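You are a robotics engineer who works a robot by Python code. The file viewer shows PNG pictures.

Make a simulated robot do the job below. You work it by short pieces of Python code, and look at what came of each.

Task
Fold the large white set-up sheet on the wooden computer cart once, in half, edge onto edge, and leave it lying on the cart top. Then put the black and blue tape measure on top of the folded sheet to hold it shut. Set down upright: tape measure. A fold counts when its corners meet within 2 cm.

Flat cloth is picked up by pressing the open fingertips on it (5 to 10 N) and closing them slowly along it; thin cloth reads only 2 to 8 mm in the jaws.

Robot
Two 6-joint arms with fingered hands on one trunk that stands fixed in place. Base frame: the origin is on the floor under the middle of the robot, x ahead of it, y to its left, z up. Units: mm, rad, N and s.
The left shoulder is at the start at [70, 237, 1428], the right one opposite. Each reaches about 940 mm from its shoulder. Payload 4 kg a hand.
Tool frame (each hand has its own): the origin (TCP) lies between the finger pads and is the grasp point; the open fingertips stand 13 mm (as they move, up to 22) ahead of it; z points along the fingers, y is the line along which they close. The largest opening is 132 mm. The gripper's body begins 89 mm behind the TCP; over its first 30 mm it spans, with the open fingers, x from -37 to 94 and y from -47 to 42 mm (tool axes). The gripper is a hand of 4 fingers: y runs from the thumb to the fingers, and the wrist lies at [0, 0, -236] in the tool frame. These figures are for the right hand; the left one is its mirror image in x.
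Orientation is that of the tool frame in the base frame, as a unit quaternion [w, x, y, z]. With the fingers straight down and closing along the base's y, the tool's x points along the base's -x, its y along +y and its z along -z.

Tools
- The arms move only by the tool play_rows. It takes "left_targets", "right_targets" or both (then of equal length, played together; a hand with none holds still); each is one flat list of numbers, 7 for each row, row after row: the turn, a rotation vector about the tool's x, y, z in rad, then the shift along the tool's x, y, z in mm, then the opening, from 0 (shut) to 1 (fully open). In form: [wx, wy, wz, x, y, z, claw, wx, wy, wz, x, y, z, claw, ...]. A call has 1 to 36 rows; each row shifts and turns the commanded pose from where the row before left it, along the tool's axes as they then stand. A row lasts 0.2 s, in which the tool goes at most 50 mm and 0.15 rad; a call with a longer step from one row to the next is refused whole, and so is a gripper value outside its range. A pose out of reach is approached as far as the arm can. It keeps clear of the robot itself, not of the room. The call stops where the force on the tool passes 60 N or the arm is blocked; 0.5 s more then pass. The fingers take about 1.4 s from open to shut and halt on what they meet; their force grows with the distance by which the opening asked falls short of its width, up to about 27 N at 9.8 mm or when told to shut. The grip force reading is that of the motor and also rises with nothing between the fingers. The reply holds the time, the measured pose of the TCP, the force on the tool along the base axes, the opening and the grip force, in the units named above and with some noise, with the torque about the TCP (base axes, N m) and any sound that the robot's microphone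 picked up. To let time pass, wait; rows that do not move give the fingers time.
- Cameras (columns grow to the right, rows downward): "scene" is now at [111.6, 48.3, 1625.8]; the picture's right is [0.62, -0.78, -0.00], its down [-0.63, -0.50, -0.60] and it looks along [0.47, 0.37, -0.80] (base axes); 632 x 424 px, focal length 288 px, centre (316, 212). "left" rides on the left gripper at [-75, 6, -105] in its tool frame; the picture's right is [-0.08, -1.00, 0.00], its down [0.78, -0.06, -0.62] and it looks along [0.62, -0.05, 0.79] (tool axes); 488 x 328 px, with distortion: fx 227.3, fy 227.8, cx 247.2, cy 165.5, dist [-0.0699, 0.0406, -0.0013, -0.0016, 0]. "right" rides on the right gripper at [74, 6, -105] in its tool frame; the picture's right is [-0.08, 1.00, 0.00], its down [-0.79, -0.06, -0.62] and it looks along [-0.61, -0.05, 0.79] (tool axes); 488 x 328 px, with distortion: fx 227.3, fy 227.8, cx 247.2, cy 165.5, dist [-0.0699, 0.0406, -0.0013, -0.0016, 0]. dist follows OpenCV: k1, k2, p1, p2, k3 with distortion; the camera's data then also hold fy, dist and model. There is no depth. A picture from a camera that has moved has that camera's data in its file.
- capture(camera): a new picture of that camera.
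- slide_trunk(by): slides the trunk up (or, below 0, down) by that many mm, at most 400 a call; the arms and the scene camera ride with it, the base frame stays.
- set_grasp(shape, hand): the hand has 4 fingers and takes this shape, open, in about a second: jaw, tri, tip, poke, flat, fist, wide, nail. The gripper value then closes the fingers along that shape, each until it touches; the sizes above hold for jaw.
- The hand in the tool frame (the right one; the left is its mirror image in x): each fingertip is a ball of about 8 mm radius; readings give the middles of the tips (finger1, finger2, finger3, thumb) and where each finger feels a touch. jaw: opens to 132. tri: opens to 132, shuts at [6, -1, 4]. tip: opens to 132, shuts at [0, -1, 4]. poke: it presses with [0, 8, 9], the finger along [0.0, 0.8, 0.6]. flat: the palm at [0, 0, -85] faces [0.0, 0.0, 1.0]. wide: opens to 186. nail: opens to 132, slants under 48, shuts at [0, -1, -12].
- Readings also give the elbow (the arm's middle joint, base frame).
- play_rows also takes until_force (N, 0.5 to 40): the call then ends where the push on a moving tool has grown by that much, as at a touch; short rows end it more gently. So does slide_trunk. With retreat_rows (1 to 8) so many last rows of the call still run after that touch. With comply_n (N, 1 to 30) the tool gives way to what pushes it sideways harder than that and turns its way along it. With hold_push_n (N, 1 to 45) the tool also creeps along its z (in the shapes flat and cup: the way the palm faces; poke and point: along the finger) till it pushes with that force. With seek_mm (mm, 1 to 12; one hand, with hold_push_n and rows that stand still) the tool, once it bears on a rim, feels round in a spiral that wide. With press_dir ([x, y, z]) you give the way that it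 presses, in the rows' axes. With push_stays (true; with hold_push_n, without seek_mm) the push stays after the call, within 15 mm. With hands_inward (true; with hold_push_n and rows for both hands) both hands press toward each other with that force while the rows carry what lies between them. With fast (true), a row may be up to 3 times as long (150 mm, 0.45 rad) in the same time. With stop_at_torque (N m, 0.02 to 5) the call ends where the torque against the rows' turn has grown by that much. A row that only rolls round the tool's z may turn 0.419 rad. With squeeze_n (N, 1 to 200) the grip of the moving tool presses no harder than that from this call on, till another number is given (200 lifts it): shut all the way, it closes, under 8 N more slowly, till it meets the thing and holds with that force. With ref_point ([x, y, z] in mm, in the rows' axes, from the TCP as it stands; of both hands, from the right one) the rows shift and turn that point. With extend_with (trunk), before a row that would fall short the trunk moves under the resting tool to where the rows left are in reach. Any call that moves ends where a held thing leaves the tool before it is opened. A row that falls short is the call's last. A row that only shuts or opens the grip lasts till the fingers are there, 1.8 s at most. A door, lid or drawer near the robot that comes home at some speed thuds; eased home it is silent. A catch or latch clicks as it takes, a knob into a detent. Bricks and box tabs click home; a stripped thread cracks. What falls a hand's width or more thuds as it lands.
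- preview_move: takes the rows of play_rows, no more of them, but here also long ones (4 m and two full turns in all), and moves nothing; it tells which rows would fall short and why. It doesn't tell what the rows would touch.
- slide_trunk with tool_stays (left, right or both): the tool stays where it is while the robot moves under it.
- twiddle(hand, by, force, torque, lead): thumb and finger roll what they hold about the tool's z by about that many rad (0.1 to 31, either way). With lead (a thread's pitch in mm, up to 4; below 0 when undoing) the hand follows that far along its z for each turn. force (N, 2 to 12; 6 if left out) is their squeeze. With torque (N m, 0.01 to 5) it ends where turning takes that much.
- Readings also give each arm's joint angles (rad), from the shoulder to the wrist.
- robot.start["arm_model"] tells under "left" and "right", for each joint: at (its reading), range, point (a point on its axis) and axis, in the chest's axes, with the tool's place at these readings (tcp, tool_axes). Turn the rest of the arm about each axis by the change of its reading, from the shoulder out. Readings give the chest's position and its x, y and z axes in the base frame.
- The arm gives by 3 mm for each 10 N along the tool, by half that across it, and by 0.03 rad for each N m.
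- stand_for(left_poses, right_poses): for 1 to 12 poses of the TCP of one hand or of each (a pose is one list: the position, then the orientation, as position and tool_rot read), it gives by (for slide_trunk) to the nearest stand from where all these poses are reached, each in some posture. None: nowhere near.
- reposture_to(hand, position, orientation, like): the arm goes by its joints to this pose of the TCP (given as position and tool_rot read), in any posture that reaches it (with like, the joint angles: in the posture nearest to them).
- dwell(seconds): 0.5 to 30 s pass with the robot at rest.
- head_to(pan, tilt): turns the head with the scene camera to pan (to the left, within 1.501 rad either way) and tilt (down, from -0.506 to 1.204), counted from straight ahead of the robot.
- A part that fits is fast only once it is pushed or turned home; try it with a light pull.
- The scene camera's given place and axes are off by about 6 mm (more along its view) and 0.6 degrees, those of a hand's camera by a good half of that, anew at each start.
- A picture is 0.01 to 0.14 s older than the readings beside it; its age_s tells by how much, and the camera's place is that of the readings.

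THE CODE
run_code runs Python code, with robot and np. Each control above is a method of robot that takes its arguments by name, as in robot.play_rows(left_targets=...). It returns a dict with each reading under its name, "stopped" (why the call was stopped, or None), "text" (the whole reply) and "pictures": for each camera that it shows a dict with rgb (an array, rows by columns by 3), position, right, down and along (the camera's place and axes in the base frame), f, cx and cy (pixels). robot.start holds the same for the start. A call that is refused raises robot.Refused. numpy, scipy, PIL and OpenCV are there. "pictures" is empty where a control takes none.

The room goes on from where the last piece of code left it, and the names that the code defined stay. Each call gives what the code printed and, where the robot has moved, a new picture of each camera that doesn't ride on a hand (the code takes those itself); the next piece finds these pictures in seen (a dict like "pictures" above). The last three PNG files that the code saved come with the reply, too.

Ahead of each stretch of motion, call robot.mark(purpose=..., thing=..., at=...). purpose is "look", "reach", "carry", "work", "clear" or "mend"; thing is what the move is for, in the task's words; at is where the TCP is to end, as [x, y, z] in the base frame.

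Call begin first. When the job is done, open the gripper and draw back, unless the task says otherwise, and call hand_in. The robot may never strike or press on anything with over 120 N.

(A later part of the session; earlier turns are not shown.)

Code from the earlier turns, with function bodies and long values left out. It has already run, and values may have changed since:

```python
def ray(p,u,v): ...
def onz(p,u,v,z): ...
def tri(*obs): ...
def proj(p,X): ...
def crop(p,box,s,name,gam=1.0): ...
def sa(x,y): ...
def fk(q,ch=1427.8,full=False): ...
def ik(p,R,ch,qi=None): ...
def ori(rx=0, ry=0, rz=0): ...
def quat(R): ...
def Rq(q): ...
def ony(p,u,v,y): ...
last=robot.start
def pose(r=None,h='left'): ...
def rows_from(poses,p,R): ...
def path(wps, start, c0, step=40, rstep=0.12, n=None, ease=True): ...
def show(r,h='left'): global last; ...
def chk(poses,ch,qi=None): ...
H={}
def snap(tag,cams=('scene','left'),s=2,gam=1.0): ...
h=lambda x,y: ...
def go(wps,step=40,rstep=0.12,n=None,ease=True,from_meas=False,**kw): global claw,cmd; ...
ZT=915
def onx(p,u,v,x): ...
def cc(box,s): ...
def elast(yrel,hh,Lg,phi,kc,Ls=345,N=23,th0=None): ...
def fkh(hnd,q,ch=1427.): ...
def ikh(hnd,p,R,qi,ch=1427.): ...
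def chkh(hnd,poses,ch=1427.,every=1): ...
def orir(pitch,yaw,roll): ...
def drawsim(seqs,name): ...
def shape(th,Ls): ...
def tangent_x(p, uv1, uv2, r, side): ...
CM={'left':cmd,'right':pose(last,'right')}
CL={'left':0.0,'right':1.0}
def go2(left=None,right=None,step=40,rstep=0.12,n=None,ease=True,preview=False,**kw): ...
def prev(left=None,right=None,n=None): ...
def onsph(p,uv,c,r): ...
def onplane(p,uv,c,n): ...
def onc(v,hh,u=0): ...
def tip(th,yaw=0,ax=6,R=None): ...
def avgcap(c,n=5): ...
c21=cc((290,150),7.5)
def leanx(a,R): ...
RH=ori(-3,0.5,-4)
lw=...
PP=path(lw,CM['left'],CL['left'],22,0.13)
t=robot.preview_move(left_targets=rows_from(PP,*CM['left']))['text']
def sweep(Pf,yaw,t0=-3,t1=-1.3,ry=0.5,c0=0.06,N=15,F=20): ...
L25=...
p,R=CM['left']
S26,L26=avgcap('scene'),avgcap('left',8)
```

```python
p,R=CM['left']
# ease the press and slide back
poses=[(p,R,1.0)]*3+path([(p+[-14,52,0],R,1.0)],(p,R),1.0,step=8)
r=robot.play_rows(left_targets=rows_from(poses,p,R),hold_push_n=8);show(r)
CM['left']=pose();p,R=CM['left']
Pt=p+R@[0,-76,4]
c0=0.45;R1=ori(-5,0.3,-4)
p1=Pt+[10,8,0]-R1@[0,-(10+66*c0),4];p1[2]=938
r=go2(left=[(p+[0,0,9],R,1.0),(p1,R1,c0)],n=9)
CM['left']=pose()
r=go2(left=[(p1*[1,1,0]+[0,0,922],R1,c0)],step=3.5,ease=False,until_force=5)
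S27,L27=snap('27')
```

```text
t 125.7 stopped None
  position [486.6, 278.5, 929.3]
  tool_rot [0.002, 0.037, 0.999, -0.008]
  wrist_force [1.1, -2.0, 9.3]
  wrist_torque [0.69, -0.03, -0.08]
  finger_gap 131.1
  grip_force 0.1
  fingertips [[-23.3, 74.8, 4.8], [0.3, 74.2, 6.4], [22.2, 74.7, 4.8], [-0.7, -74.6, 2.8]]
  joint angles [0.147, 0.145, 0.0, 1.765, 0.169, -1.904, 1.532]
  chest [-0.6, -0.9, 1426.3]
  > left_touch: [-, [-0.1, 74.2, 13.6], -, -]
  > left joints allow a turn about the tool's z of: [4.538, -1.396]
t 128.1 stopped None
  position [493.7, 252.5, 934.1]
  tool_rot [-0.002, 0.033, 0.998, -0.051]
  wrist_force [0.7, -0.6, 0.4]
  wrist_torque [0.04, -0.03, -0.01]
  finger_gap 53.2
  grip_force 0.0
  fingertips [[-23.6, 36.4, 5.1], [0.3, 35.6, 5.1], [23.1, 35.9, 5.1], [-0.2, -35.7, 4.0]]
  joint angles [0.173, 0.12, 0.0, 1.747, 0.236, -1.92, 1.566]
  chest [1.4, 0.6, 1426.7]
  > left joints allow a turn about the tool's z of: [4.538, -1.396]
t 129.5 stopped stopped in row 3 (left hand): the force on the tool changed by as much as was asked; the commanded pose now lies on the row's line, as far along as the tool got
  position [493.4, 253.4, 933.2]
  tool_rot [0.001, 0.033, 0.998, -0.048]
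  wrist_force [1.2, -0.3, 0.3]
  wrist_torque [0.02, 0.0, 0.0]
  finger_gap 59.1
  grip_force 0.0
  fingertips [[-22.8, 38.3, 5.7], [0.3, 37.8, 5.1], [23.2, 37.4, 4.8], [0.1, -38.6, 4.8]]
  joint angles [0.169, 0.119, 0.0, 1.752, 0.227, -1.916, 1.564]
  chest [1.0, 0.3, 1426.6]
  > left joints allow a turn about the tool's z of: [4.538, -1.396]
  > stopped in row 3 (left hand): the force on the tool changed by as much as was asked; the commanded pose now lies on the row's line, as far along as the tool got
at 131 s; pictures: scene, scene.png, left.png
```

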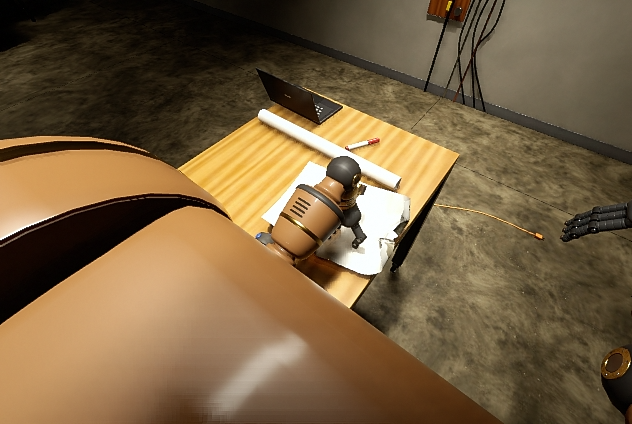

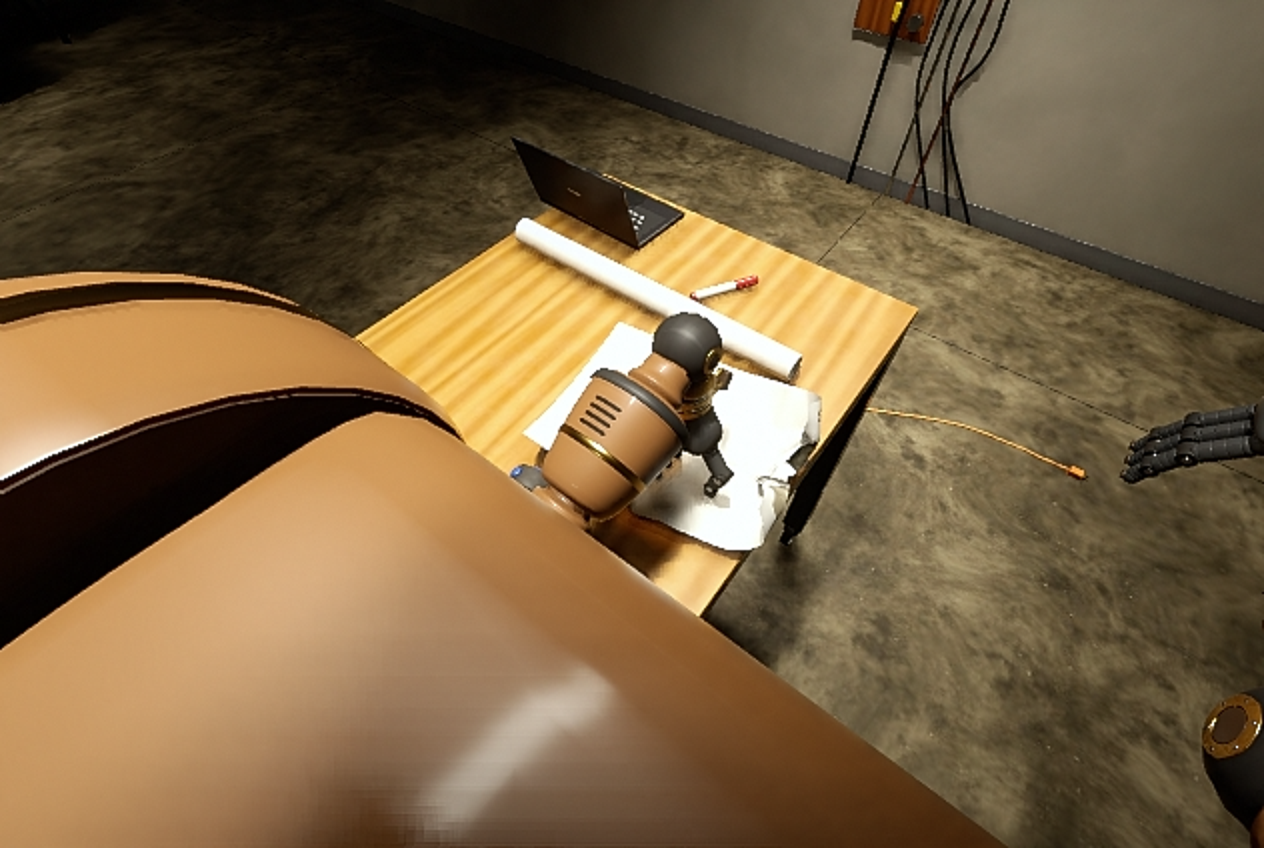

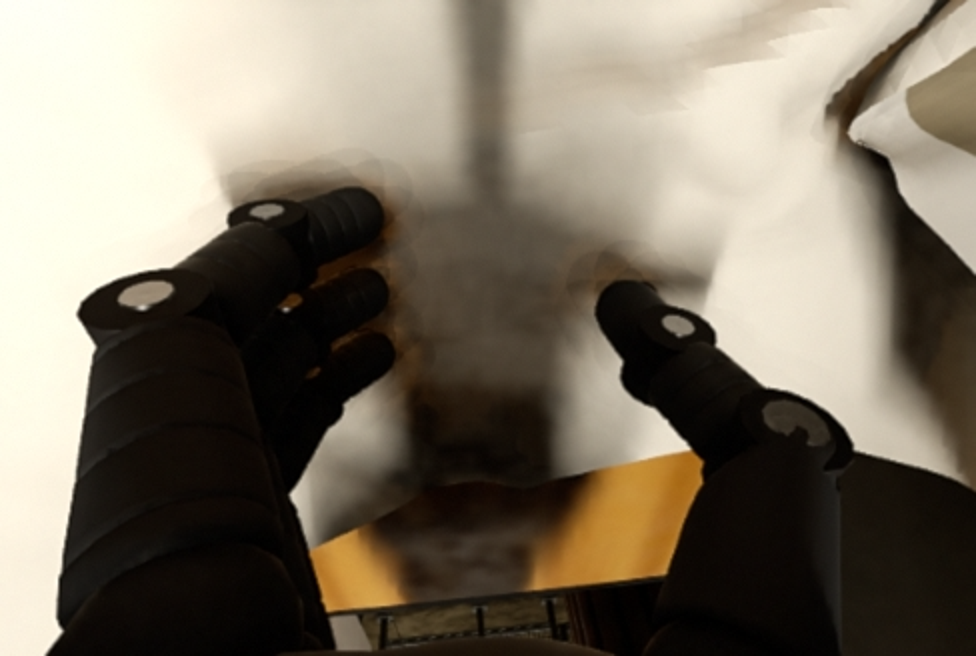

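```python
tk=onz(L27,*h(850,135),938);print('tuck',tk,'edge',onz(L27,*h(895,180),950),onz(L27,*h(960,270),965))
CM['left']=pose();p,R=CM['left']
R1=ori(-5,0.3,4)
x0=tk[0]-27
r=go2(left=[(p+[3,-2,12],R,0.42),((x0,232,945),R1,0.06),((x0,228,938),R1,0.06)],n=8)
r=go2(left=[((x0,228,922),R1,0.06)],step=3.5,ease=False,until_force=4)
p,R=CM['left']
sweep(p+R@[0,8+66*0.06,5],4,t0=-5,t1=-3,ry=0.3,F=7)
S28,L28=snap('28')
crop(S28,(290,150,420,290),7.5,'a.png',1.3)
```

```text
tuck [541.93 172.85 938.  ] edge [535.71 168.28 950.  ] [521.55 157.78 965.  ]
t 134.3 stopped None
  position [514.7, 225.6, 937.6]
  tool_rot [0.003, -0.032, 0.999, -0.044]
  wrist_force [-0.4, -0.5, 0.8]
  wrist_torque [-0.01, 0.01, 0.02]
  finger_gap 8.9
  grip_force 0.0
  fingertips [[-22.9, 12.6, 4.6], [0.0, 12.0, 4.9], [22.8, 12.0, 4.8], [0.2, -13.0, 3.1]]
  joint angles [0.227, 0.03, 0.0, 1.696, 0.122, -1.911, 1.67]
  chest [0.9, 0.2, 1426.7]
  > left joints allow a turn about the tool's z of: [4.538, -1.222]
t 135.9 stopped stopped in row 4 (left hand): the force on the tool changed by as much as was asked; the commanded pose now lies on the row's line, as far along as the tool got
  position [515.3, 225.8, 929.6]
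  tool_rot [0.002, -0.032, 0.999, -0.044]
  wrist_force [0.1, 0.0, 0.1]
  wrist_torque [-0.01, 0.0, -0.02]
  finger_gap 8.9
  grip_force 0.0
  fingertips [[-22.9, 12.6, 4.6], [-0.3, 10.2, 5.6], [22.8, 12.0, 4.8], [0.2, -13.7, 2.1]]
  joint angles [0.225, 0.028, 0.0, 1.679, 0.12, -1.894, 1.667]
  chest [1.0, 0.1, 1426.6]
  > left joints allow a turn about the tool's z of: [4.538, -1.222]
  > stopped in row 4 (left hand): the force on the tool changed by as much as was asked; the commanded pose now lies on the row's line, as far along as the tool got
t 140.5 stopped None
  position [518.4, 164.6, 931.6]
  tool_rot [0.006, -0.036, 0.999, -0.024]
  wrist_force [-0.5, -1.8, 4.3]
  wrist_torque [0.32, 0.05, 0.03]
  finger_gap 131.3
  grip_force 0.1
  fingertips [[-23.7, 76.2, 5.5], [0.0, 72.6, 6.3], [23.3, 75.4, 5.6], [-0.5, -74.6, 3.3]]
  joint angles [0.232, -0.169, 0.0, 1.658, -0.124, -1.873, 1.641]
  chest [-0.3, 0.1, 1426.9]
  > left_touch: [-, [-0.4, 73.9, 13.6], -, -]
  > left hand out of reach, approached as far as the arm can: row 19 (row 19: the arm would meet the robot's body; short by 1.0 mm and 0.0 rad)
  > left joints allow a turn about the tool's z of: [4.538, -1.222]
at 142 s; pictures: scene, scene.png, left.png, a.png
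```

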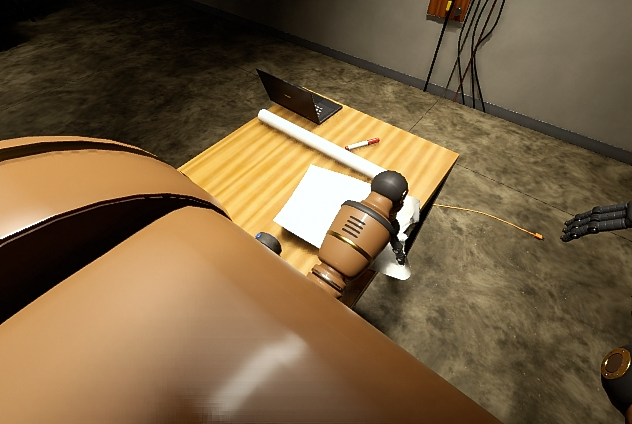

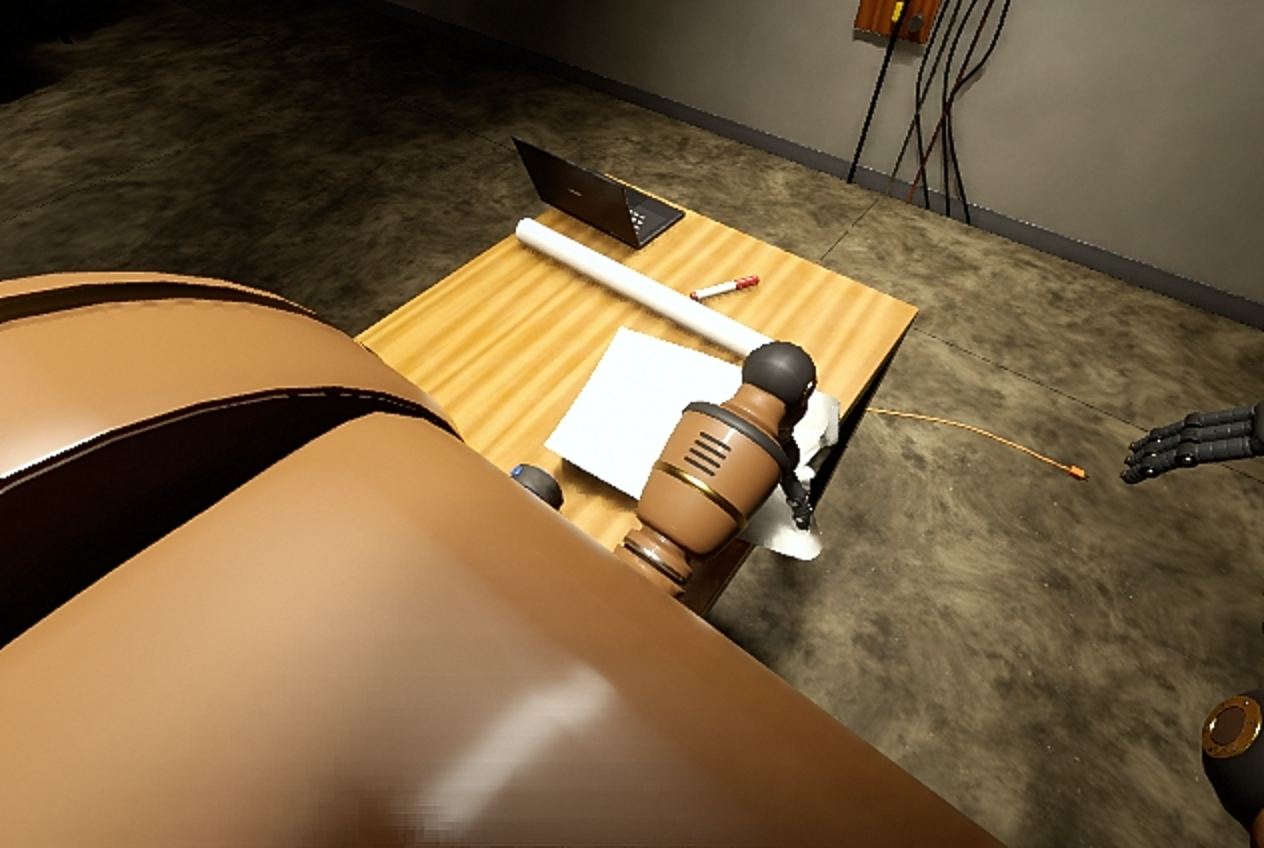

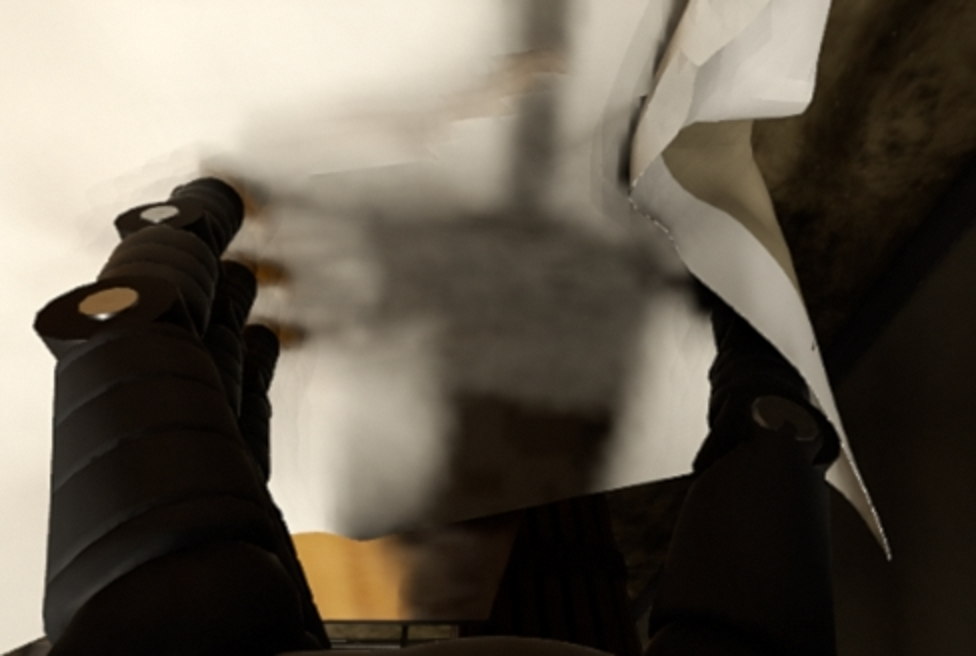

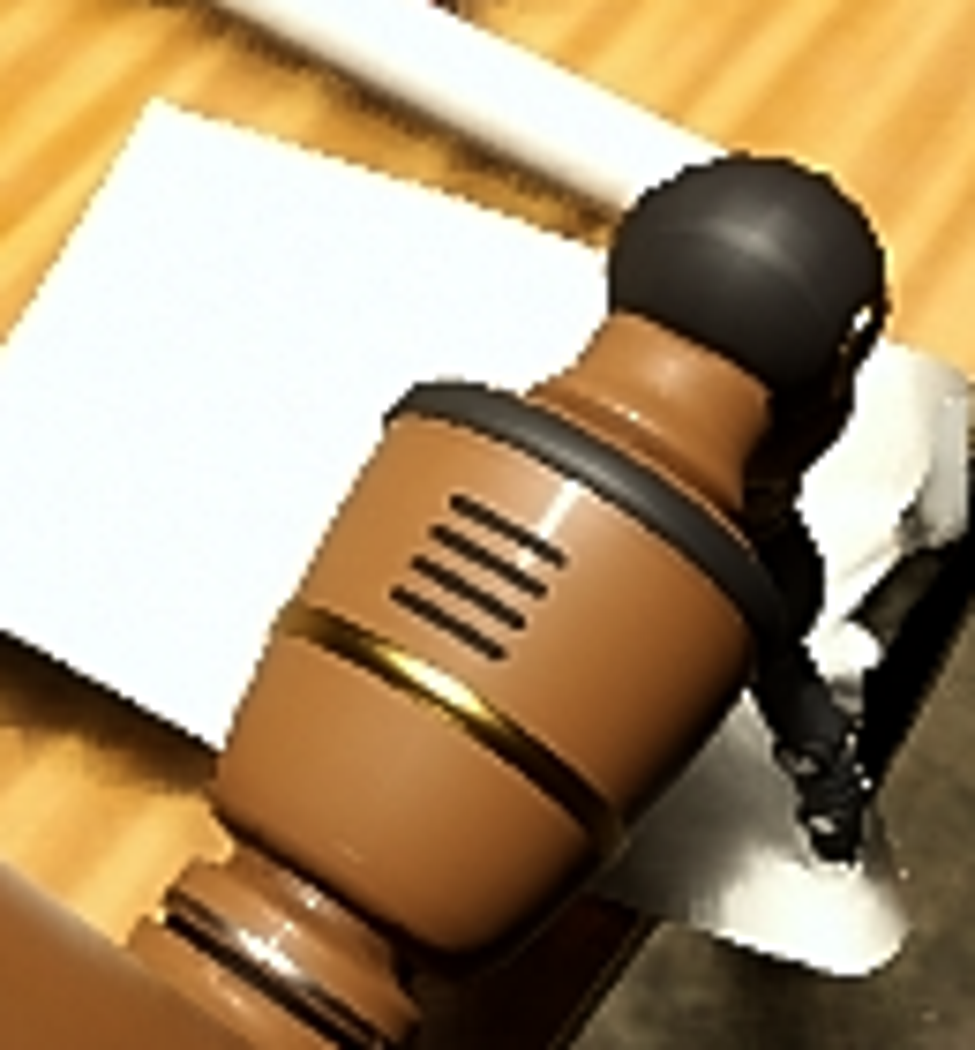

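```python
snap('c2_0', ['scene','left','right'])
print(CM, CL)
print(last['text'])
```

```text
{'left': (array([518.4, 164.6, 931.6]), array([[-1.  , -0.07,  0.01],
       [-0.07,  1.  , -0.05],
       [-0.01, -0.05, -1.  ]])), 'right': (array([ 697.8, -236.1, 1112. ]), array([[-1., -0., -0.],
       [-0.,  1., -0.],
       [ 0.,  0., -1.]]))} {'left': 1.0, 'right': 1.0}
t: 140.5
left_position: [518.4, 164.6, 931.6]
left_tool_rot: [0.006, -0.036, 0.999, -0.024]
left_wrist_force: [-0.5, -1.8, 4.3]
left_wrist_torque: [0.32, 0.05, 0.03]
left_finger_gap: 131.3
left_grip_force: 0.1
left_shape: jaw
left_fingertips: [[-23.7, 76.2, 5.5], [0.0, 72.6, 6.3], [23.3, 75.4, 5.6], [-0.5, -74.6, 3.3]]
left_touch: [-, [-0.4, 73.9, 13.6], -, -]
left_joint angles: [0.232, -0.169, 0.0, 1.658, -0.124, -1.873, 1.641]
left_elbow: [182.9, 173.7, 1090.0]
left hand out of reach, approached as far as the arm can: row 19 (row 19: the arm would meet the robot's body; short by 1.0 mm and 0.0 rad)
right_position: [699.8, -237.3, 1112.2]
right_tool_rot: [-0.001, -0.001, 1.0, 0.0]
right_wrist_force: [-0.4, -0.8, 0.9]
right_wrist_torque: [0.01, -0.01, -0.01]
right_finger_gap: 132.0
right_grip_force: 0.1
right_shape: jaw
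right_fingertips: [[22.4, 73.8, 4.9], [0.6, 74.2, 4.7], [-22.7, 74.7, 5.1], [-0.4, -74.6, 4.2]]
right_joint angles: [0.925, 0.0, 0.0, 1.07, 0.0, -1.997, -1.571]
right_elbow: [374.7, -237.7, 1238.8]
left joints allow a turn about the tool's z of: [4.538, -1.222]
trunk travel left (down, up): [-910.0, 30.0]
chest position: [-0.3, 0.1, 1426.9]
chest axes: [[1.0, -0.0003, 0.0002], [0.0003, 1.0, 0.0004], [-0.0002, -0.0004, 1.0]]
head pan, tilt: [0.67, 0.923]
at 142 s; pictures: scene.png, left.png, right.png
```

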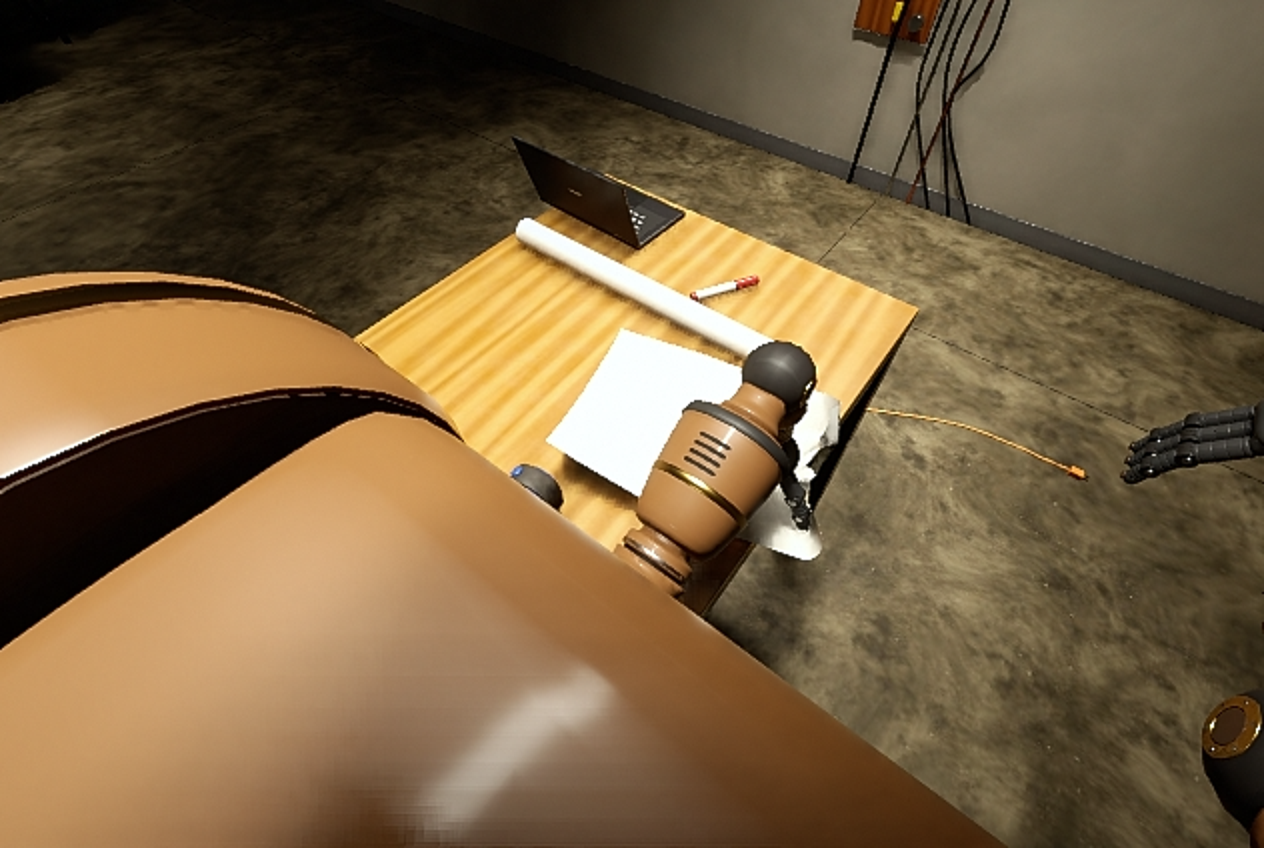

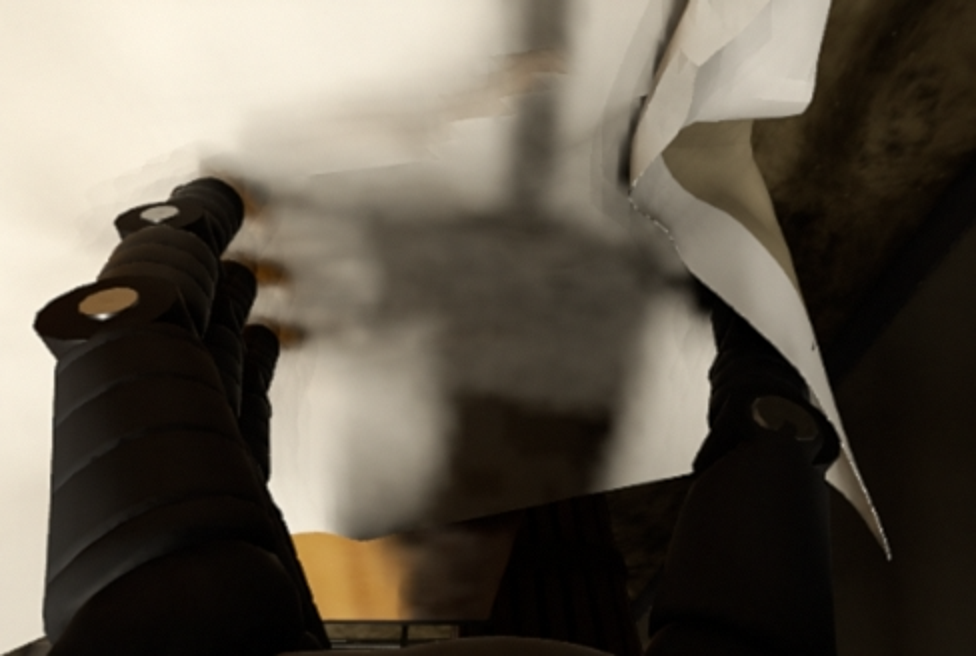

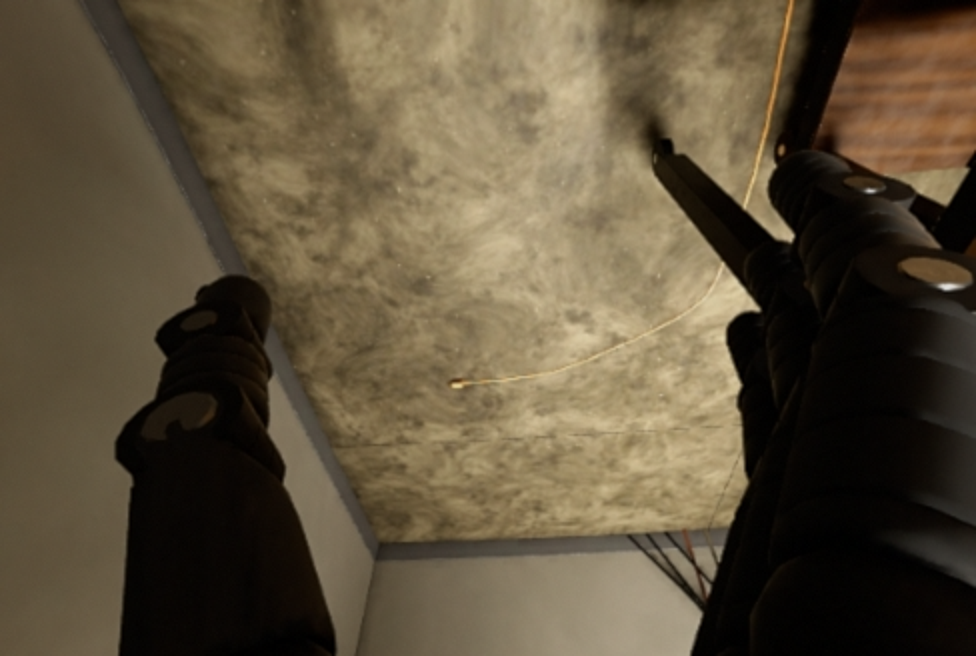

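```python
S=avgcap('scene',5)
crop(S,(340,170,450,300),8,'a.png',gam=1.8)
print([k for k in H.keys()][-10:])
```

```text
['25_left', '26_scene', '26_left', '27_scene', '27_left', '28_scene', '28_left', 'c2_0_scene', 'c2_0_left', 'c2_0_right']
at 142 s; pictures: a.png
```

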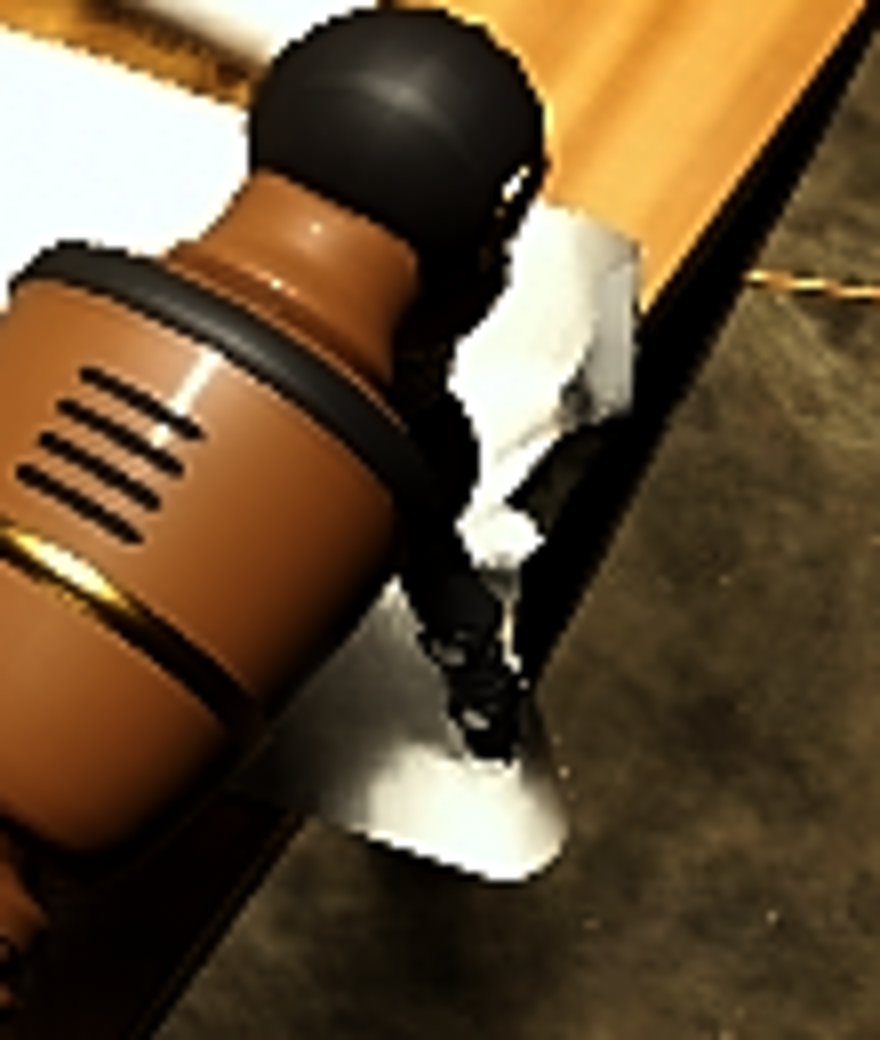

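```python
S=H['c2_0_scene']
print(onz(S,*h(545,446),ZT), onz(S,*h(623,326),ZT))
R1=ori(0,6,20)
W=[(np.array([519,176,956.]),ori(-2,0,4),1.0),(np.array([545,260,1000.]),ori(0,5,14),0.75),(np.array([565,320,1010.]),ori(0,7,25),0.55)]
print(prev(left=W))
robot.mark(purpose='reach',thing='set-up sheet',at=[565,320,1010])
last=go2(left=W,step=30)
CM['left']=pose(last,'left')
snap('c2_1');
```

```text
[419.03 459.73 915.  ] [694.31 531.19 915.  ]
5 rows: every row is in reach
t 143.9 stopped None
  position [565.9, 320.7, 1005.8]
  tool_rot [0.057, -0.217, 0.974, 0.01]
  wrist_force [0.5, -0.6, 0.7]
  wrist_torque [0.01, 0.01, -0.01]
  finger_gap 75.8
  grip_force 7.1
  fingertips [[-23.3, 42.6, 4.9], [0.5, 44.0, 4.1], [22.7, 43.1, 6.5], [-0.1, -46.4, 4.1]]
  joint angles [0.363, 0.215, 0.0, 1.693, 0.176, -1.946, 2.016]
  chest [1.3, 0.2, 1426.1]
  > left joints allow a turn about the tool's z of: [4.887, -0.873]
at 144 s; pictures: scene, scene.png, left.png
```

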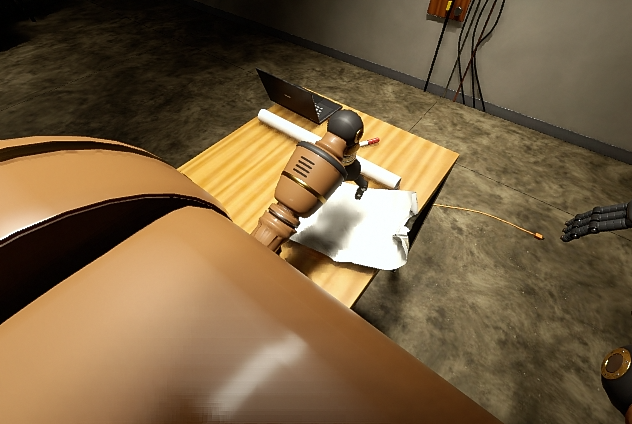

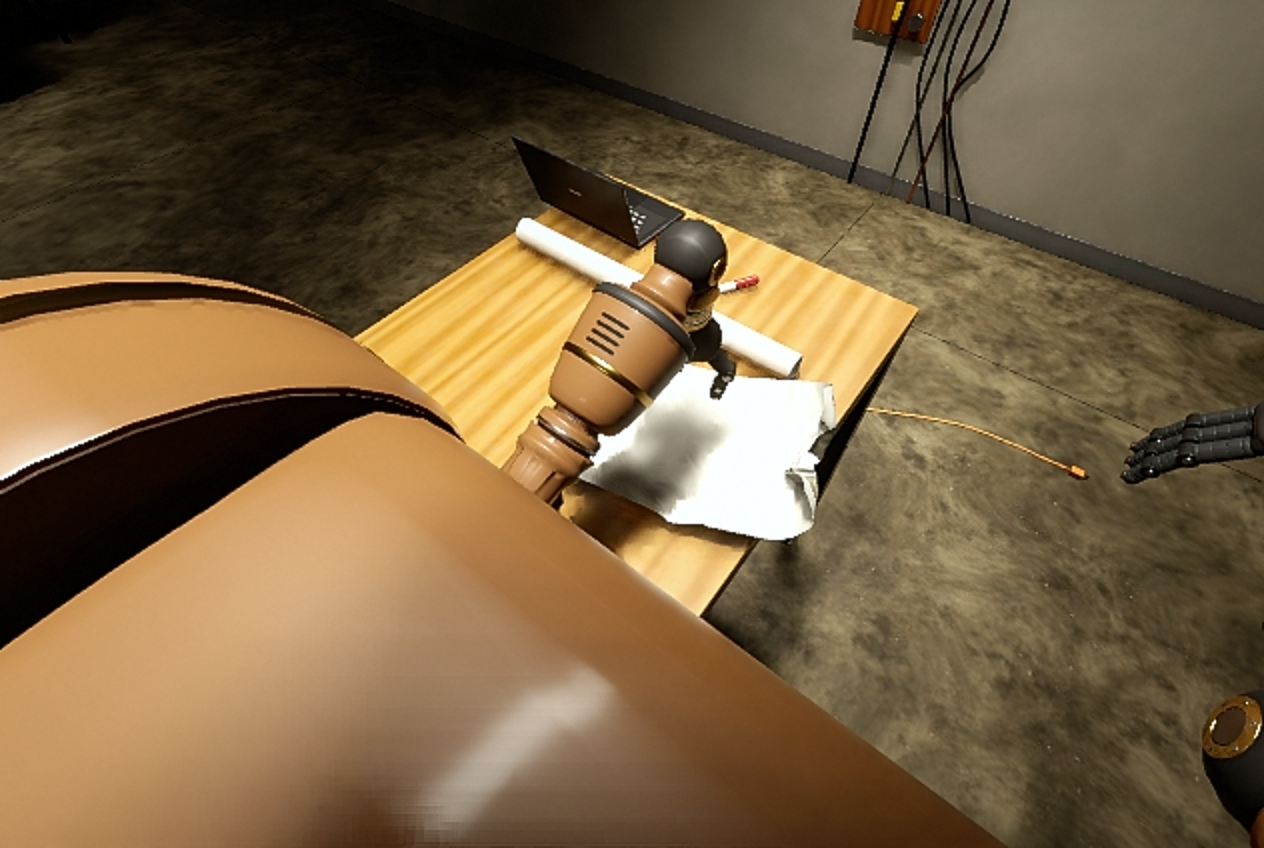

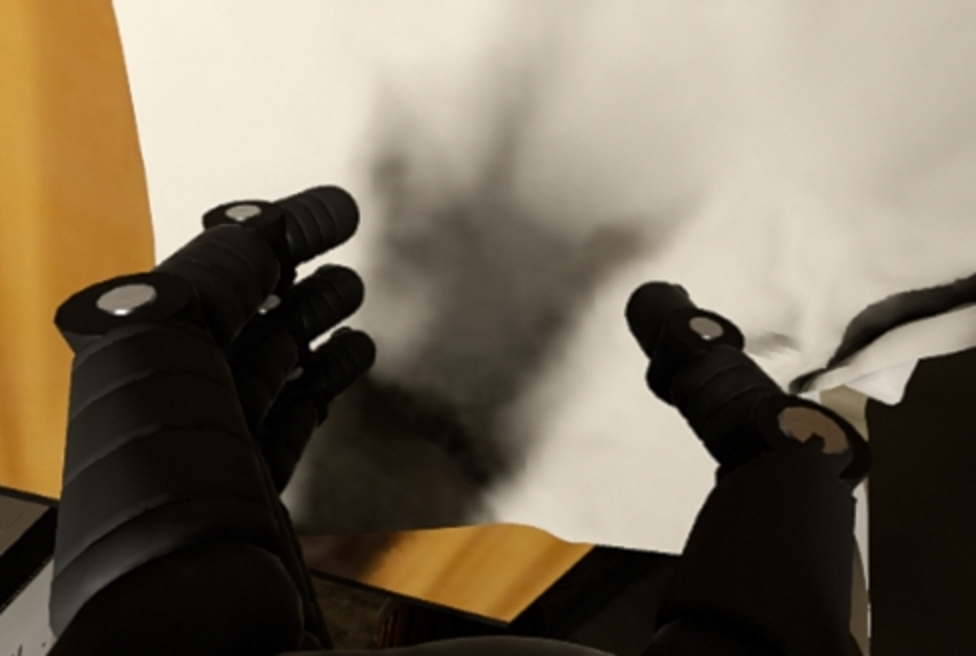

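```python
S=avgcap('scene',6);H['c2_1s']=S
crop(S,(270,160,440,290),6,'a.png',gam=2.2)
crop(S,(380,180,430,280),10,'b.png',gam=2.5)
L=avgcap('left',3);H['c2_1l']=L
crop(L,(0,0,488,328),2.5,'c.png',gam=0.7)
```

```text
at 144 s; pictures: a.png, b.png, c.png
```

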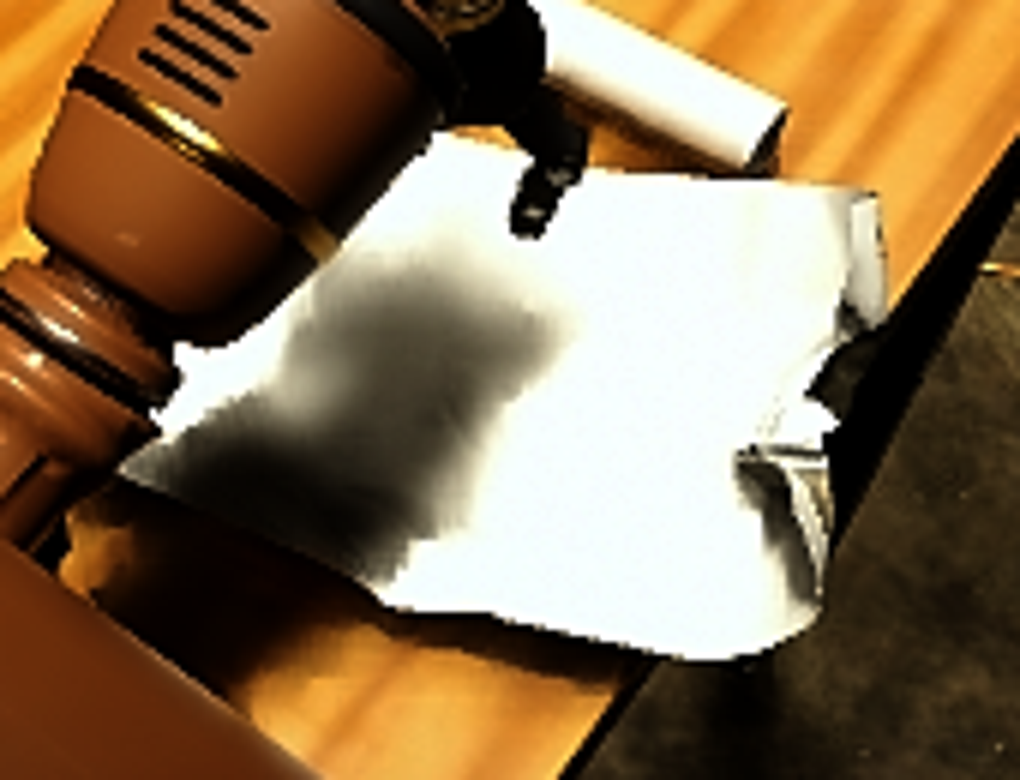

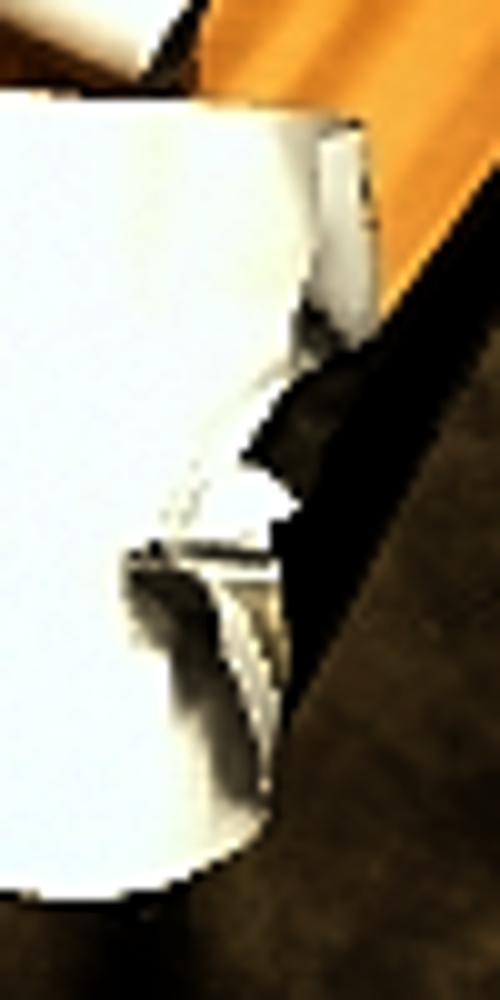

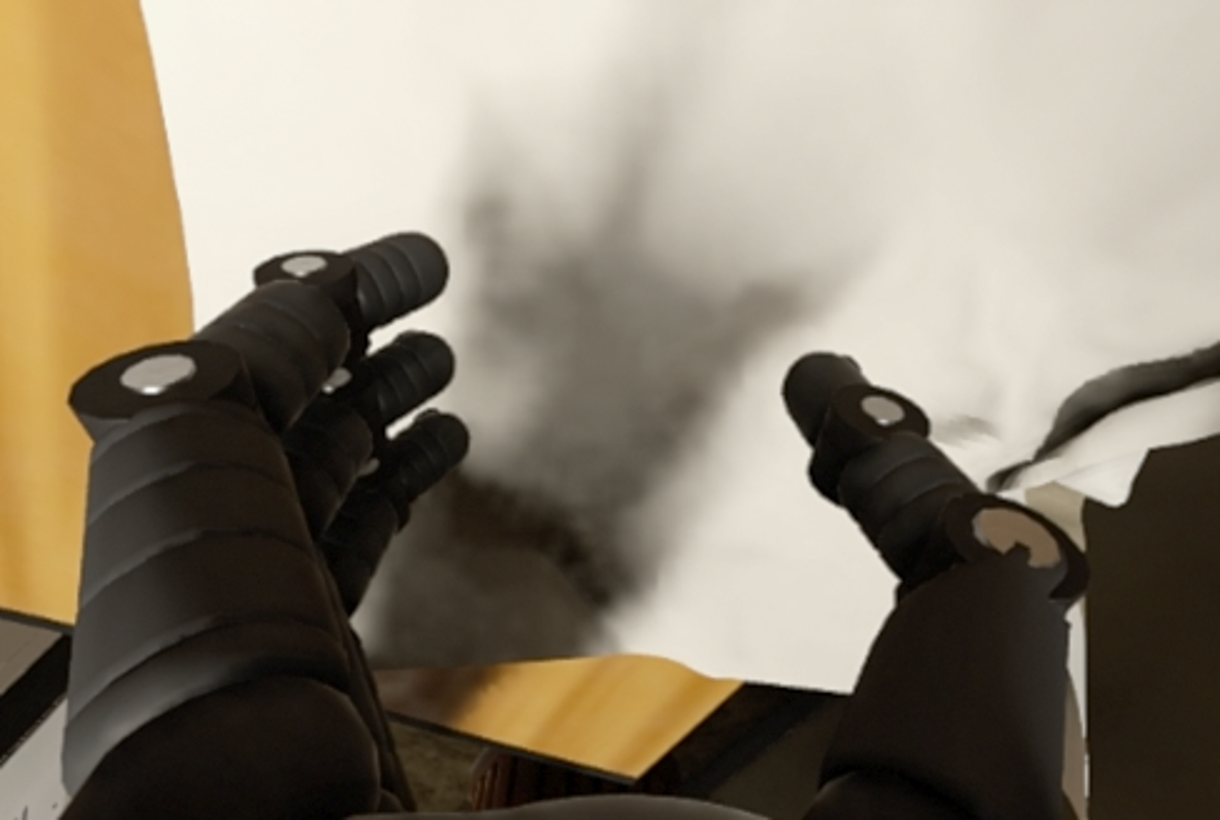

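```python
c=cc((270,160),6)
for nm,pt in dict(Bn=(115,470),n1=(390,608),n2=(495,615),n3=(730,660),An=(820,612),tuck=(738,455),Af=(878,192),f1=(590,168),f2=(435,130),w1=(885,320),w2=(808,395),w3=(842,428)).items():
    print(nm,[onz(S,*c(*pt),z).round(0) for z in (915,940,965)])
cl=cc((0,0),2.5)
for nm,pt in dict(b0=(140,0),b1=(172,160),b2=(190,320),n0=(370,670),n1=(640,655),n2=(740,682),n3=(850,692),tuck=(988,485),w2=(1150,450),w3=(1115,505)).items():
    print(nm,[onz(L,*cl(*pt),z).round(0) for z in (915,930,945,965)])
print(tri((S,*c(738,455)),(L,*cl(988,485))))
print(tri((S,*c(808,395)),(L,*cl(1150,450))))
print(tri((S,*c(842,428)),(L,*cl(1115,505))))
print(tri((S,*c(390,608)),(L,*cl(640,655))))
```

```text
Bn [array([410., 385., 915.]), array([400., 374., 940.]), array([389., 362., 965.])]
n1 [array([433., 238., 915.]), array([421., 231., 940.]), array([410., 224., 965.])]
n2 [array([459., 198., 915.]), array([447., 193., 940.]), array([435., 187., 965.])]
n3 [array([506., 103., 915.]), array([492., 101., 940.]), array([479.,  99., 965.])]
An [array([553.,  83., 915.]), array([537.,  81., 940.]), array([522.,  80., 965.])]
tuck [array([604., 154., 915.]), array([587., 150., 940.]), array([570., 146., 965.])]
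Af [array([801., 178., 915.]), array([777., 173., 940.]), array([753., 169., 965.])]
f1 [array([719., 310., 915.]), array([697., 301., 940.]), array([676., 292., 965.])]
f2 [array([689., 394., 915.]), array([669., 382., 940.]), array([649., 369., 965.])]
w1 [array([724., 135., 915.]), array([702., 132., 940.]), array([681., 129., 965.])]
w2 [array([657., 144., 915.]), array([638., 141., 940.]), array([619., 137., 965.])]
w3 [array([650., 121., 915.]), array([631., 119., 940.]), array([612., 116., 965.])]
b0 [array([568., 480., 915.]), array([572., 471., 930.]), array([576., 461., 945.]), array([581., 449., 965.])]
b1 [array([527., 468., 915.]), array([534., 459., 930.]), array([541., 451., 945.]), array([550., 439., 965.])]
b2 [array([470., 454., 915.]), array([481., 447., 930.]), array([492., 439., 945.]), array([507., 429., 965.])]
n0 [array([287., 330., 915.]), array([312., 332., 930.]), array([336., 334., 945.]), array([369., 336., 965.])]
n1 [array([377., 198., 915.]), array([395., 209., 930.]), array([413., 221., 945.]), array([437., 236., 965.])]
n2 [array([383., 130., 915.]), array([400., 147., 930.]), array([418., 163., 945.]), array([441., 185., 965.])]
n3 [array([406.,  61., 915.]), array([421.,  83., 930.]), array([437., 104., 945.]), array([458., 133., 965.])]
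tuck [array([564., 116., 915.]), array([568., 134., 930.]), array([572., 151., 945.]), array([577., 174., 965.])]
w2 [array([615.,  65., 915.]), array([615.,  86., 930.]), array([615., 107., 945.]), array([616., 135., 965.])]
w3 [array([586.,  49., 915.]), array([588.,  71., 930.]), array([591.,  94., 945.]), array([594., 123., 965.])]
(array([575.92, 150.91, 949.1 ]), [np.float64(4.6725706126820565), np.float64(4.672570612681935)])
(array([616.59, 137.12, 966.81]), [np.float64(0.6890778808717417), np.float64(0.6890778808716442)])
(array([600.11, 118.98, 968.55]), [np.float64(8.14279803236635), np.float64(8.142798032366414)])
(array([417.97, 226.4 , 950.04]), [np.float64(2.149474354723975), np.float64(2.1494743547239668)])
at 144 s; pictures: none, as the robot has not moved
```

```python
def rectpts(cx,cy,th,hu=152,hv=182,n=24):
    t=np.linspace(-1,1,n)
    P=np.r_[np.c_[t*hu,0*t+hv],np.c_[t*hu,0*t-hv],np.c_[0*t+hu,t*hv],np.c_[0*t-hu,t*hv]]
    a=np.radians(th);Rm=np.array([[np.cos(a),-np.sin(a)],[np.sin(a),np.cos(a)]])
    return P@Rm.T+[cx,cy]
def dbox(P,b):
    dx=np.maximum(b[0]-P[:,0],P[:,0]-b[1]);dy=np.maximum(b[2]-P[:,1],P[:,1]-b[3])
    return np.where((dx>0)&(dy>0),np.hypot(dx,dy),np.maximum(dx,dy)).min()
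TB=(315,357,362,442);RB=(740,790,222,835)
for th in range(15,-181,-15):
    best=None
    for cy in range(300,120,-5):
        ok=[cx for cx in range(440,640,5) if dbox(rectpts(cx,cy,th),TB)>12 and dbox(rectpts(cx,cy,th),RB)>6]
        if ok: best=(cy,ok[0],ok[-1]);break
    o2=[cx for cx in range(440,640,5) if dbox(rectpts(cx,185,th),TB)>12 and dbox(rectpts(cx,185,th),RB)>6]
    print(th,best,(o2[0],o2[-1]) if o2 else None)
```

```text
15 (300, 440, 440) (445, 585)
0 (300, 440, 580) (525, 580)
-15 (300, 510, 540) (480, 540)
-30 (295, 505, 510) (445, 510)
-45 (270, 495, 495) (440, 515)
-60 (255, 500, 505) (440, 545)
-75 (240, 535, 540) (440, 555)
-90 (205, 550, 550) (440, 550)
-105 (300, 440, 450) (510, 515)
-120 (220, 500, 500) (480, 500)
-135 (235, 505, 505) (455, 550)
-150 (240, 535, 550) (440, 580)
-165 (300, 440, 440) (445, 585)
-180 (300, 440, 580) (525, 580)
at 144 s; pictures: none, as the robot has not moved
```

```python
robot.mark(purpose='reach',thing='set-up sheet',at=[543,268,932])
W=[(np.array([548,280,965.]),ori(0,2,55),0.52),(np.array([543,268,934.]),ori(0,0,65),0.52)]
print(prev(left=W))
last=go2(left=W,step=22)
last=robot.play_rows(left_targets=[0,0,0,0,0,0,0.52]*3,hold_push_n=6,push_stays=True);show(last)
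CM['left']=pose(last,'left')
snap('c2_2');
S=avgcap('scene',5);crop(S,(250,140,440,290),5,'a.png',gam=2.0)
```

```text
6 rows: every row is in reach
t 145.9 stopped None
  position [542.6, 267.6, 934.4]
  tool_rot [-0.001, -0.538, 0.843, 0.003]
  wrist_force [0.2, -0.2, -0.9]
  wrist_torque [0.0, 0.0, 0.0]
  finger_gap 69.9
  grip_force 0.0
  fingertips [[-23.3, 42.6, 4.9], [-0.3, 43.2, 5.3], [23.4, 42.0, 6.0], [1.2, -43.5, 3.9]]
  joint angles [0.307, 0.079, 0.0, 1.576, 0.077, -1.885, 2.707]
  chest [1.0, 0.5, 1426.1]
  > left joints allow a turn about the tool's z of: [5.585, -0.175]
t 147.2 stopped None
  position [542.5, 268.1, 930.3]
  tool_rot [0.0, -0.537, 0.844, 0.003]
  wrist_force [-0.1, 0.2, 2.6]
  wrist_torque [0.01, 0.13, -0.02]
  finger_gap 69.9
  grip_force 0.1
  fingertips [[-23.3, 42.6, 4.9], [-0.3, 43.2, 5.3], [23.7, 42.4, 4.9], [1.2, -43.5, 3.9]]
  joint angles [0.307, 0.079, 0.0, 1.562, 0.075, -1.871, 2.704]
  chest [0.3, 0.6, 1427.0]
  > left joints allow a turn about the tool's z of: [5.585, -0.175]
at 148 s; pictures: scene, scene.png, left.png, a.png
```

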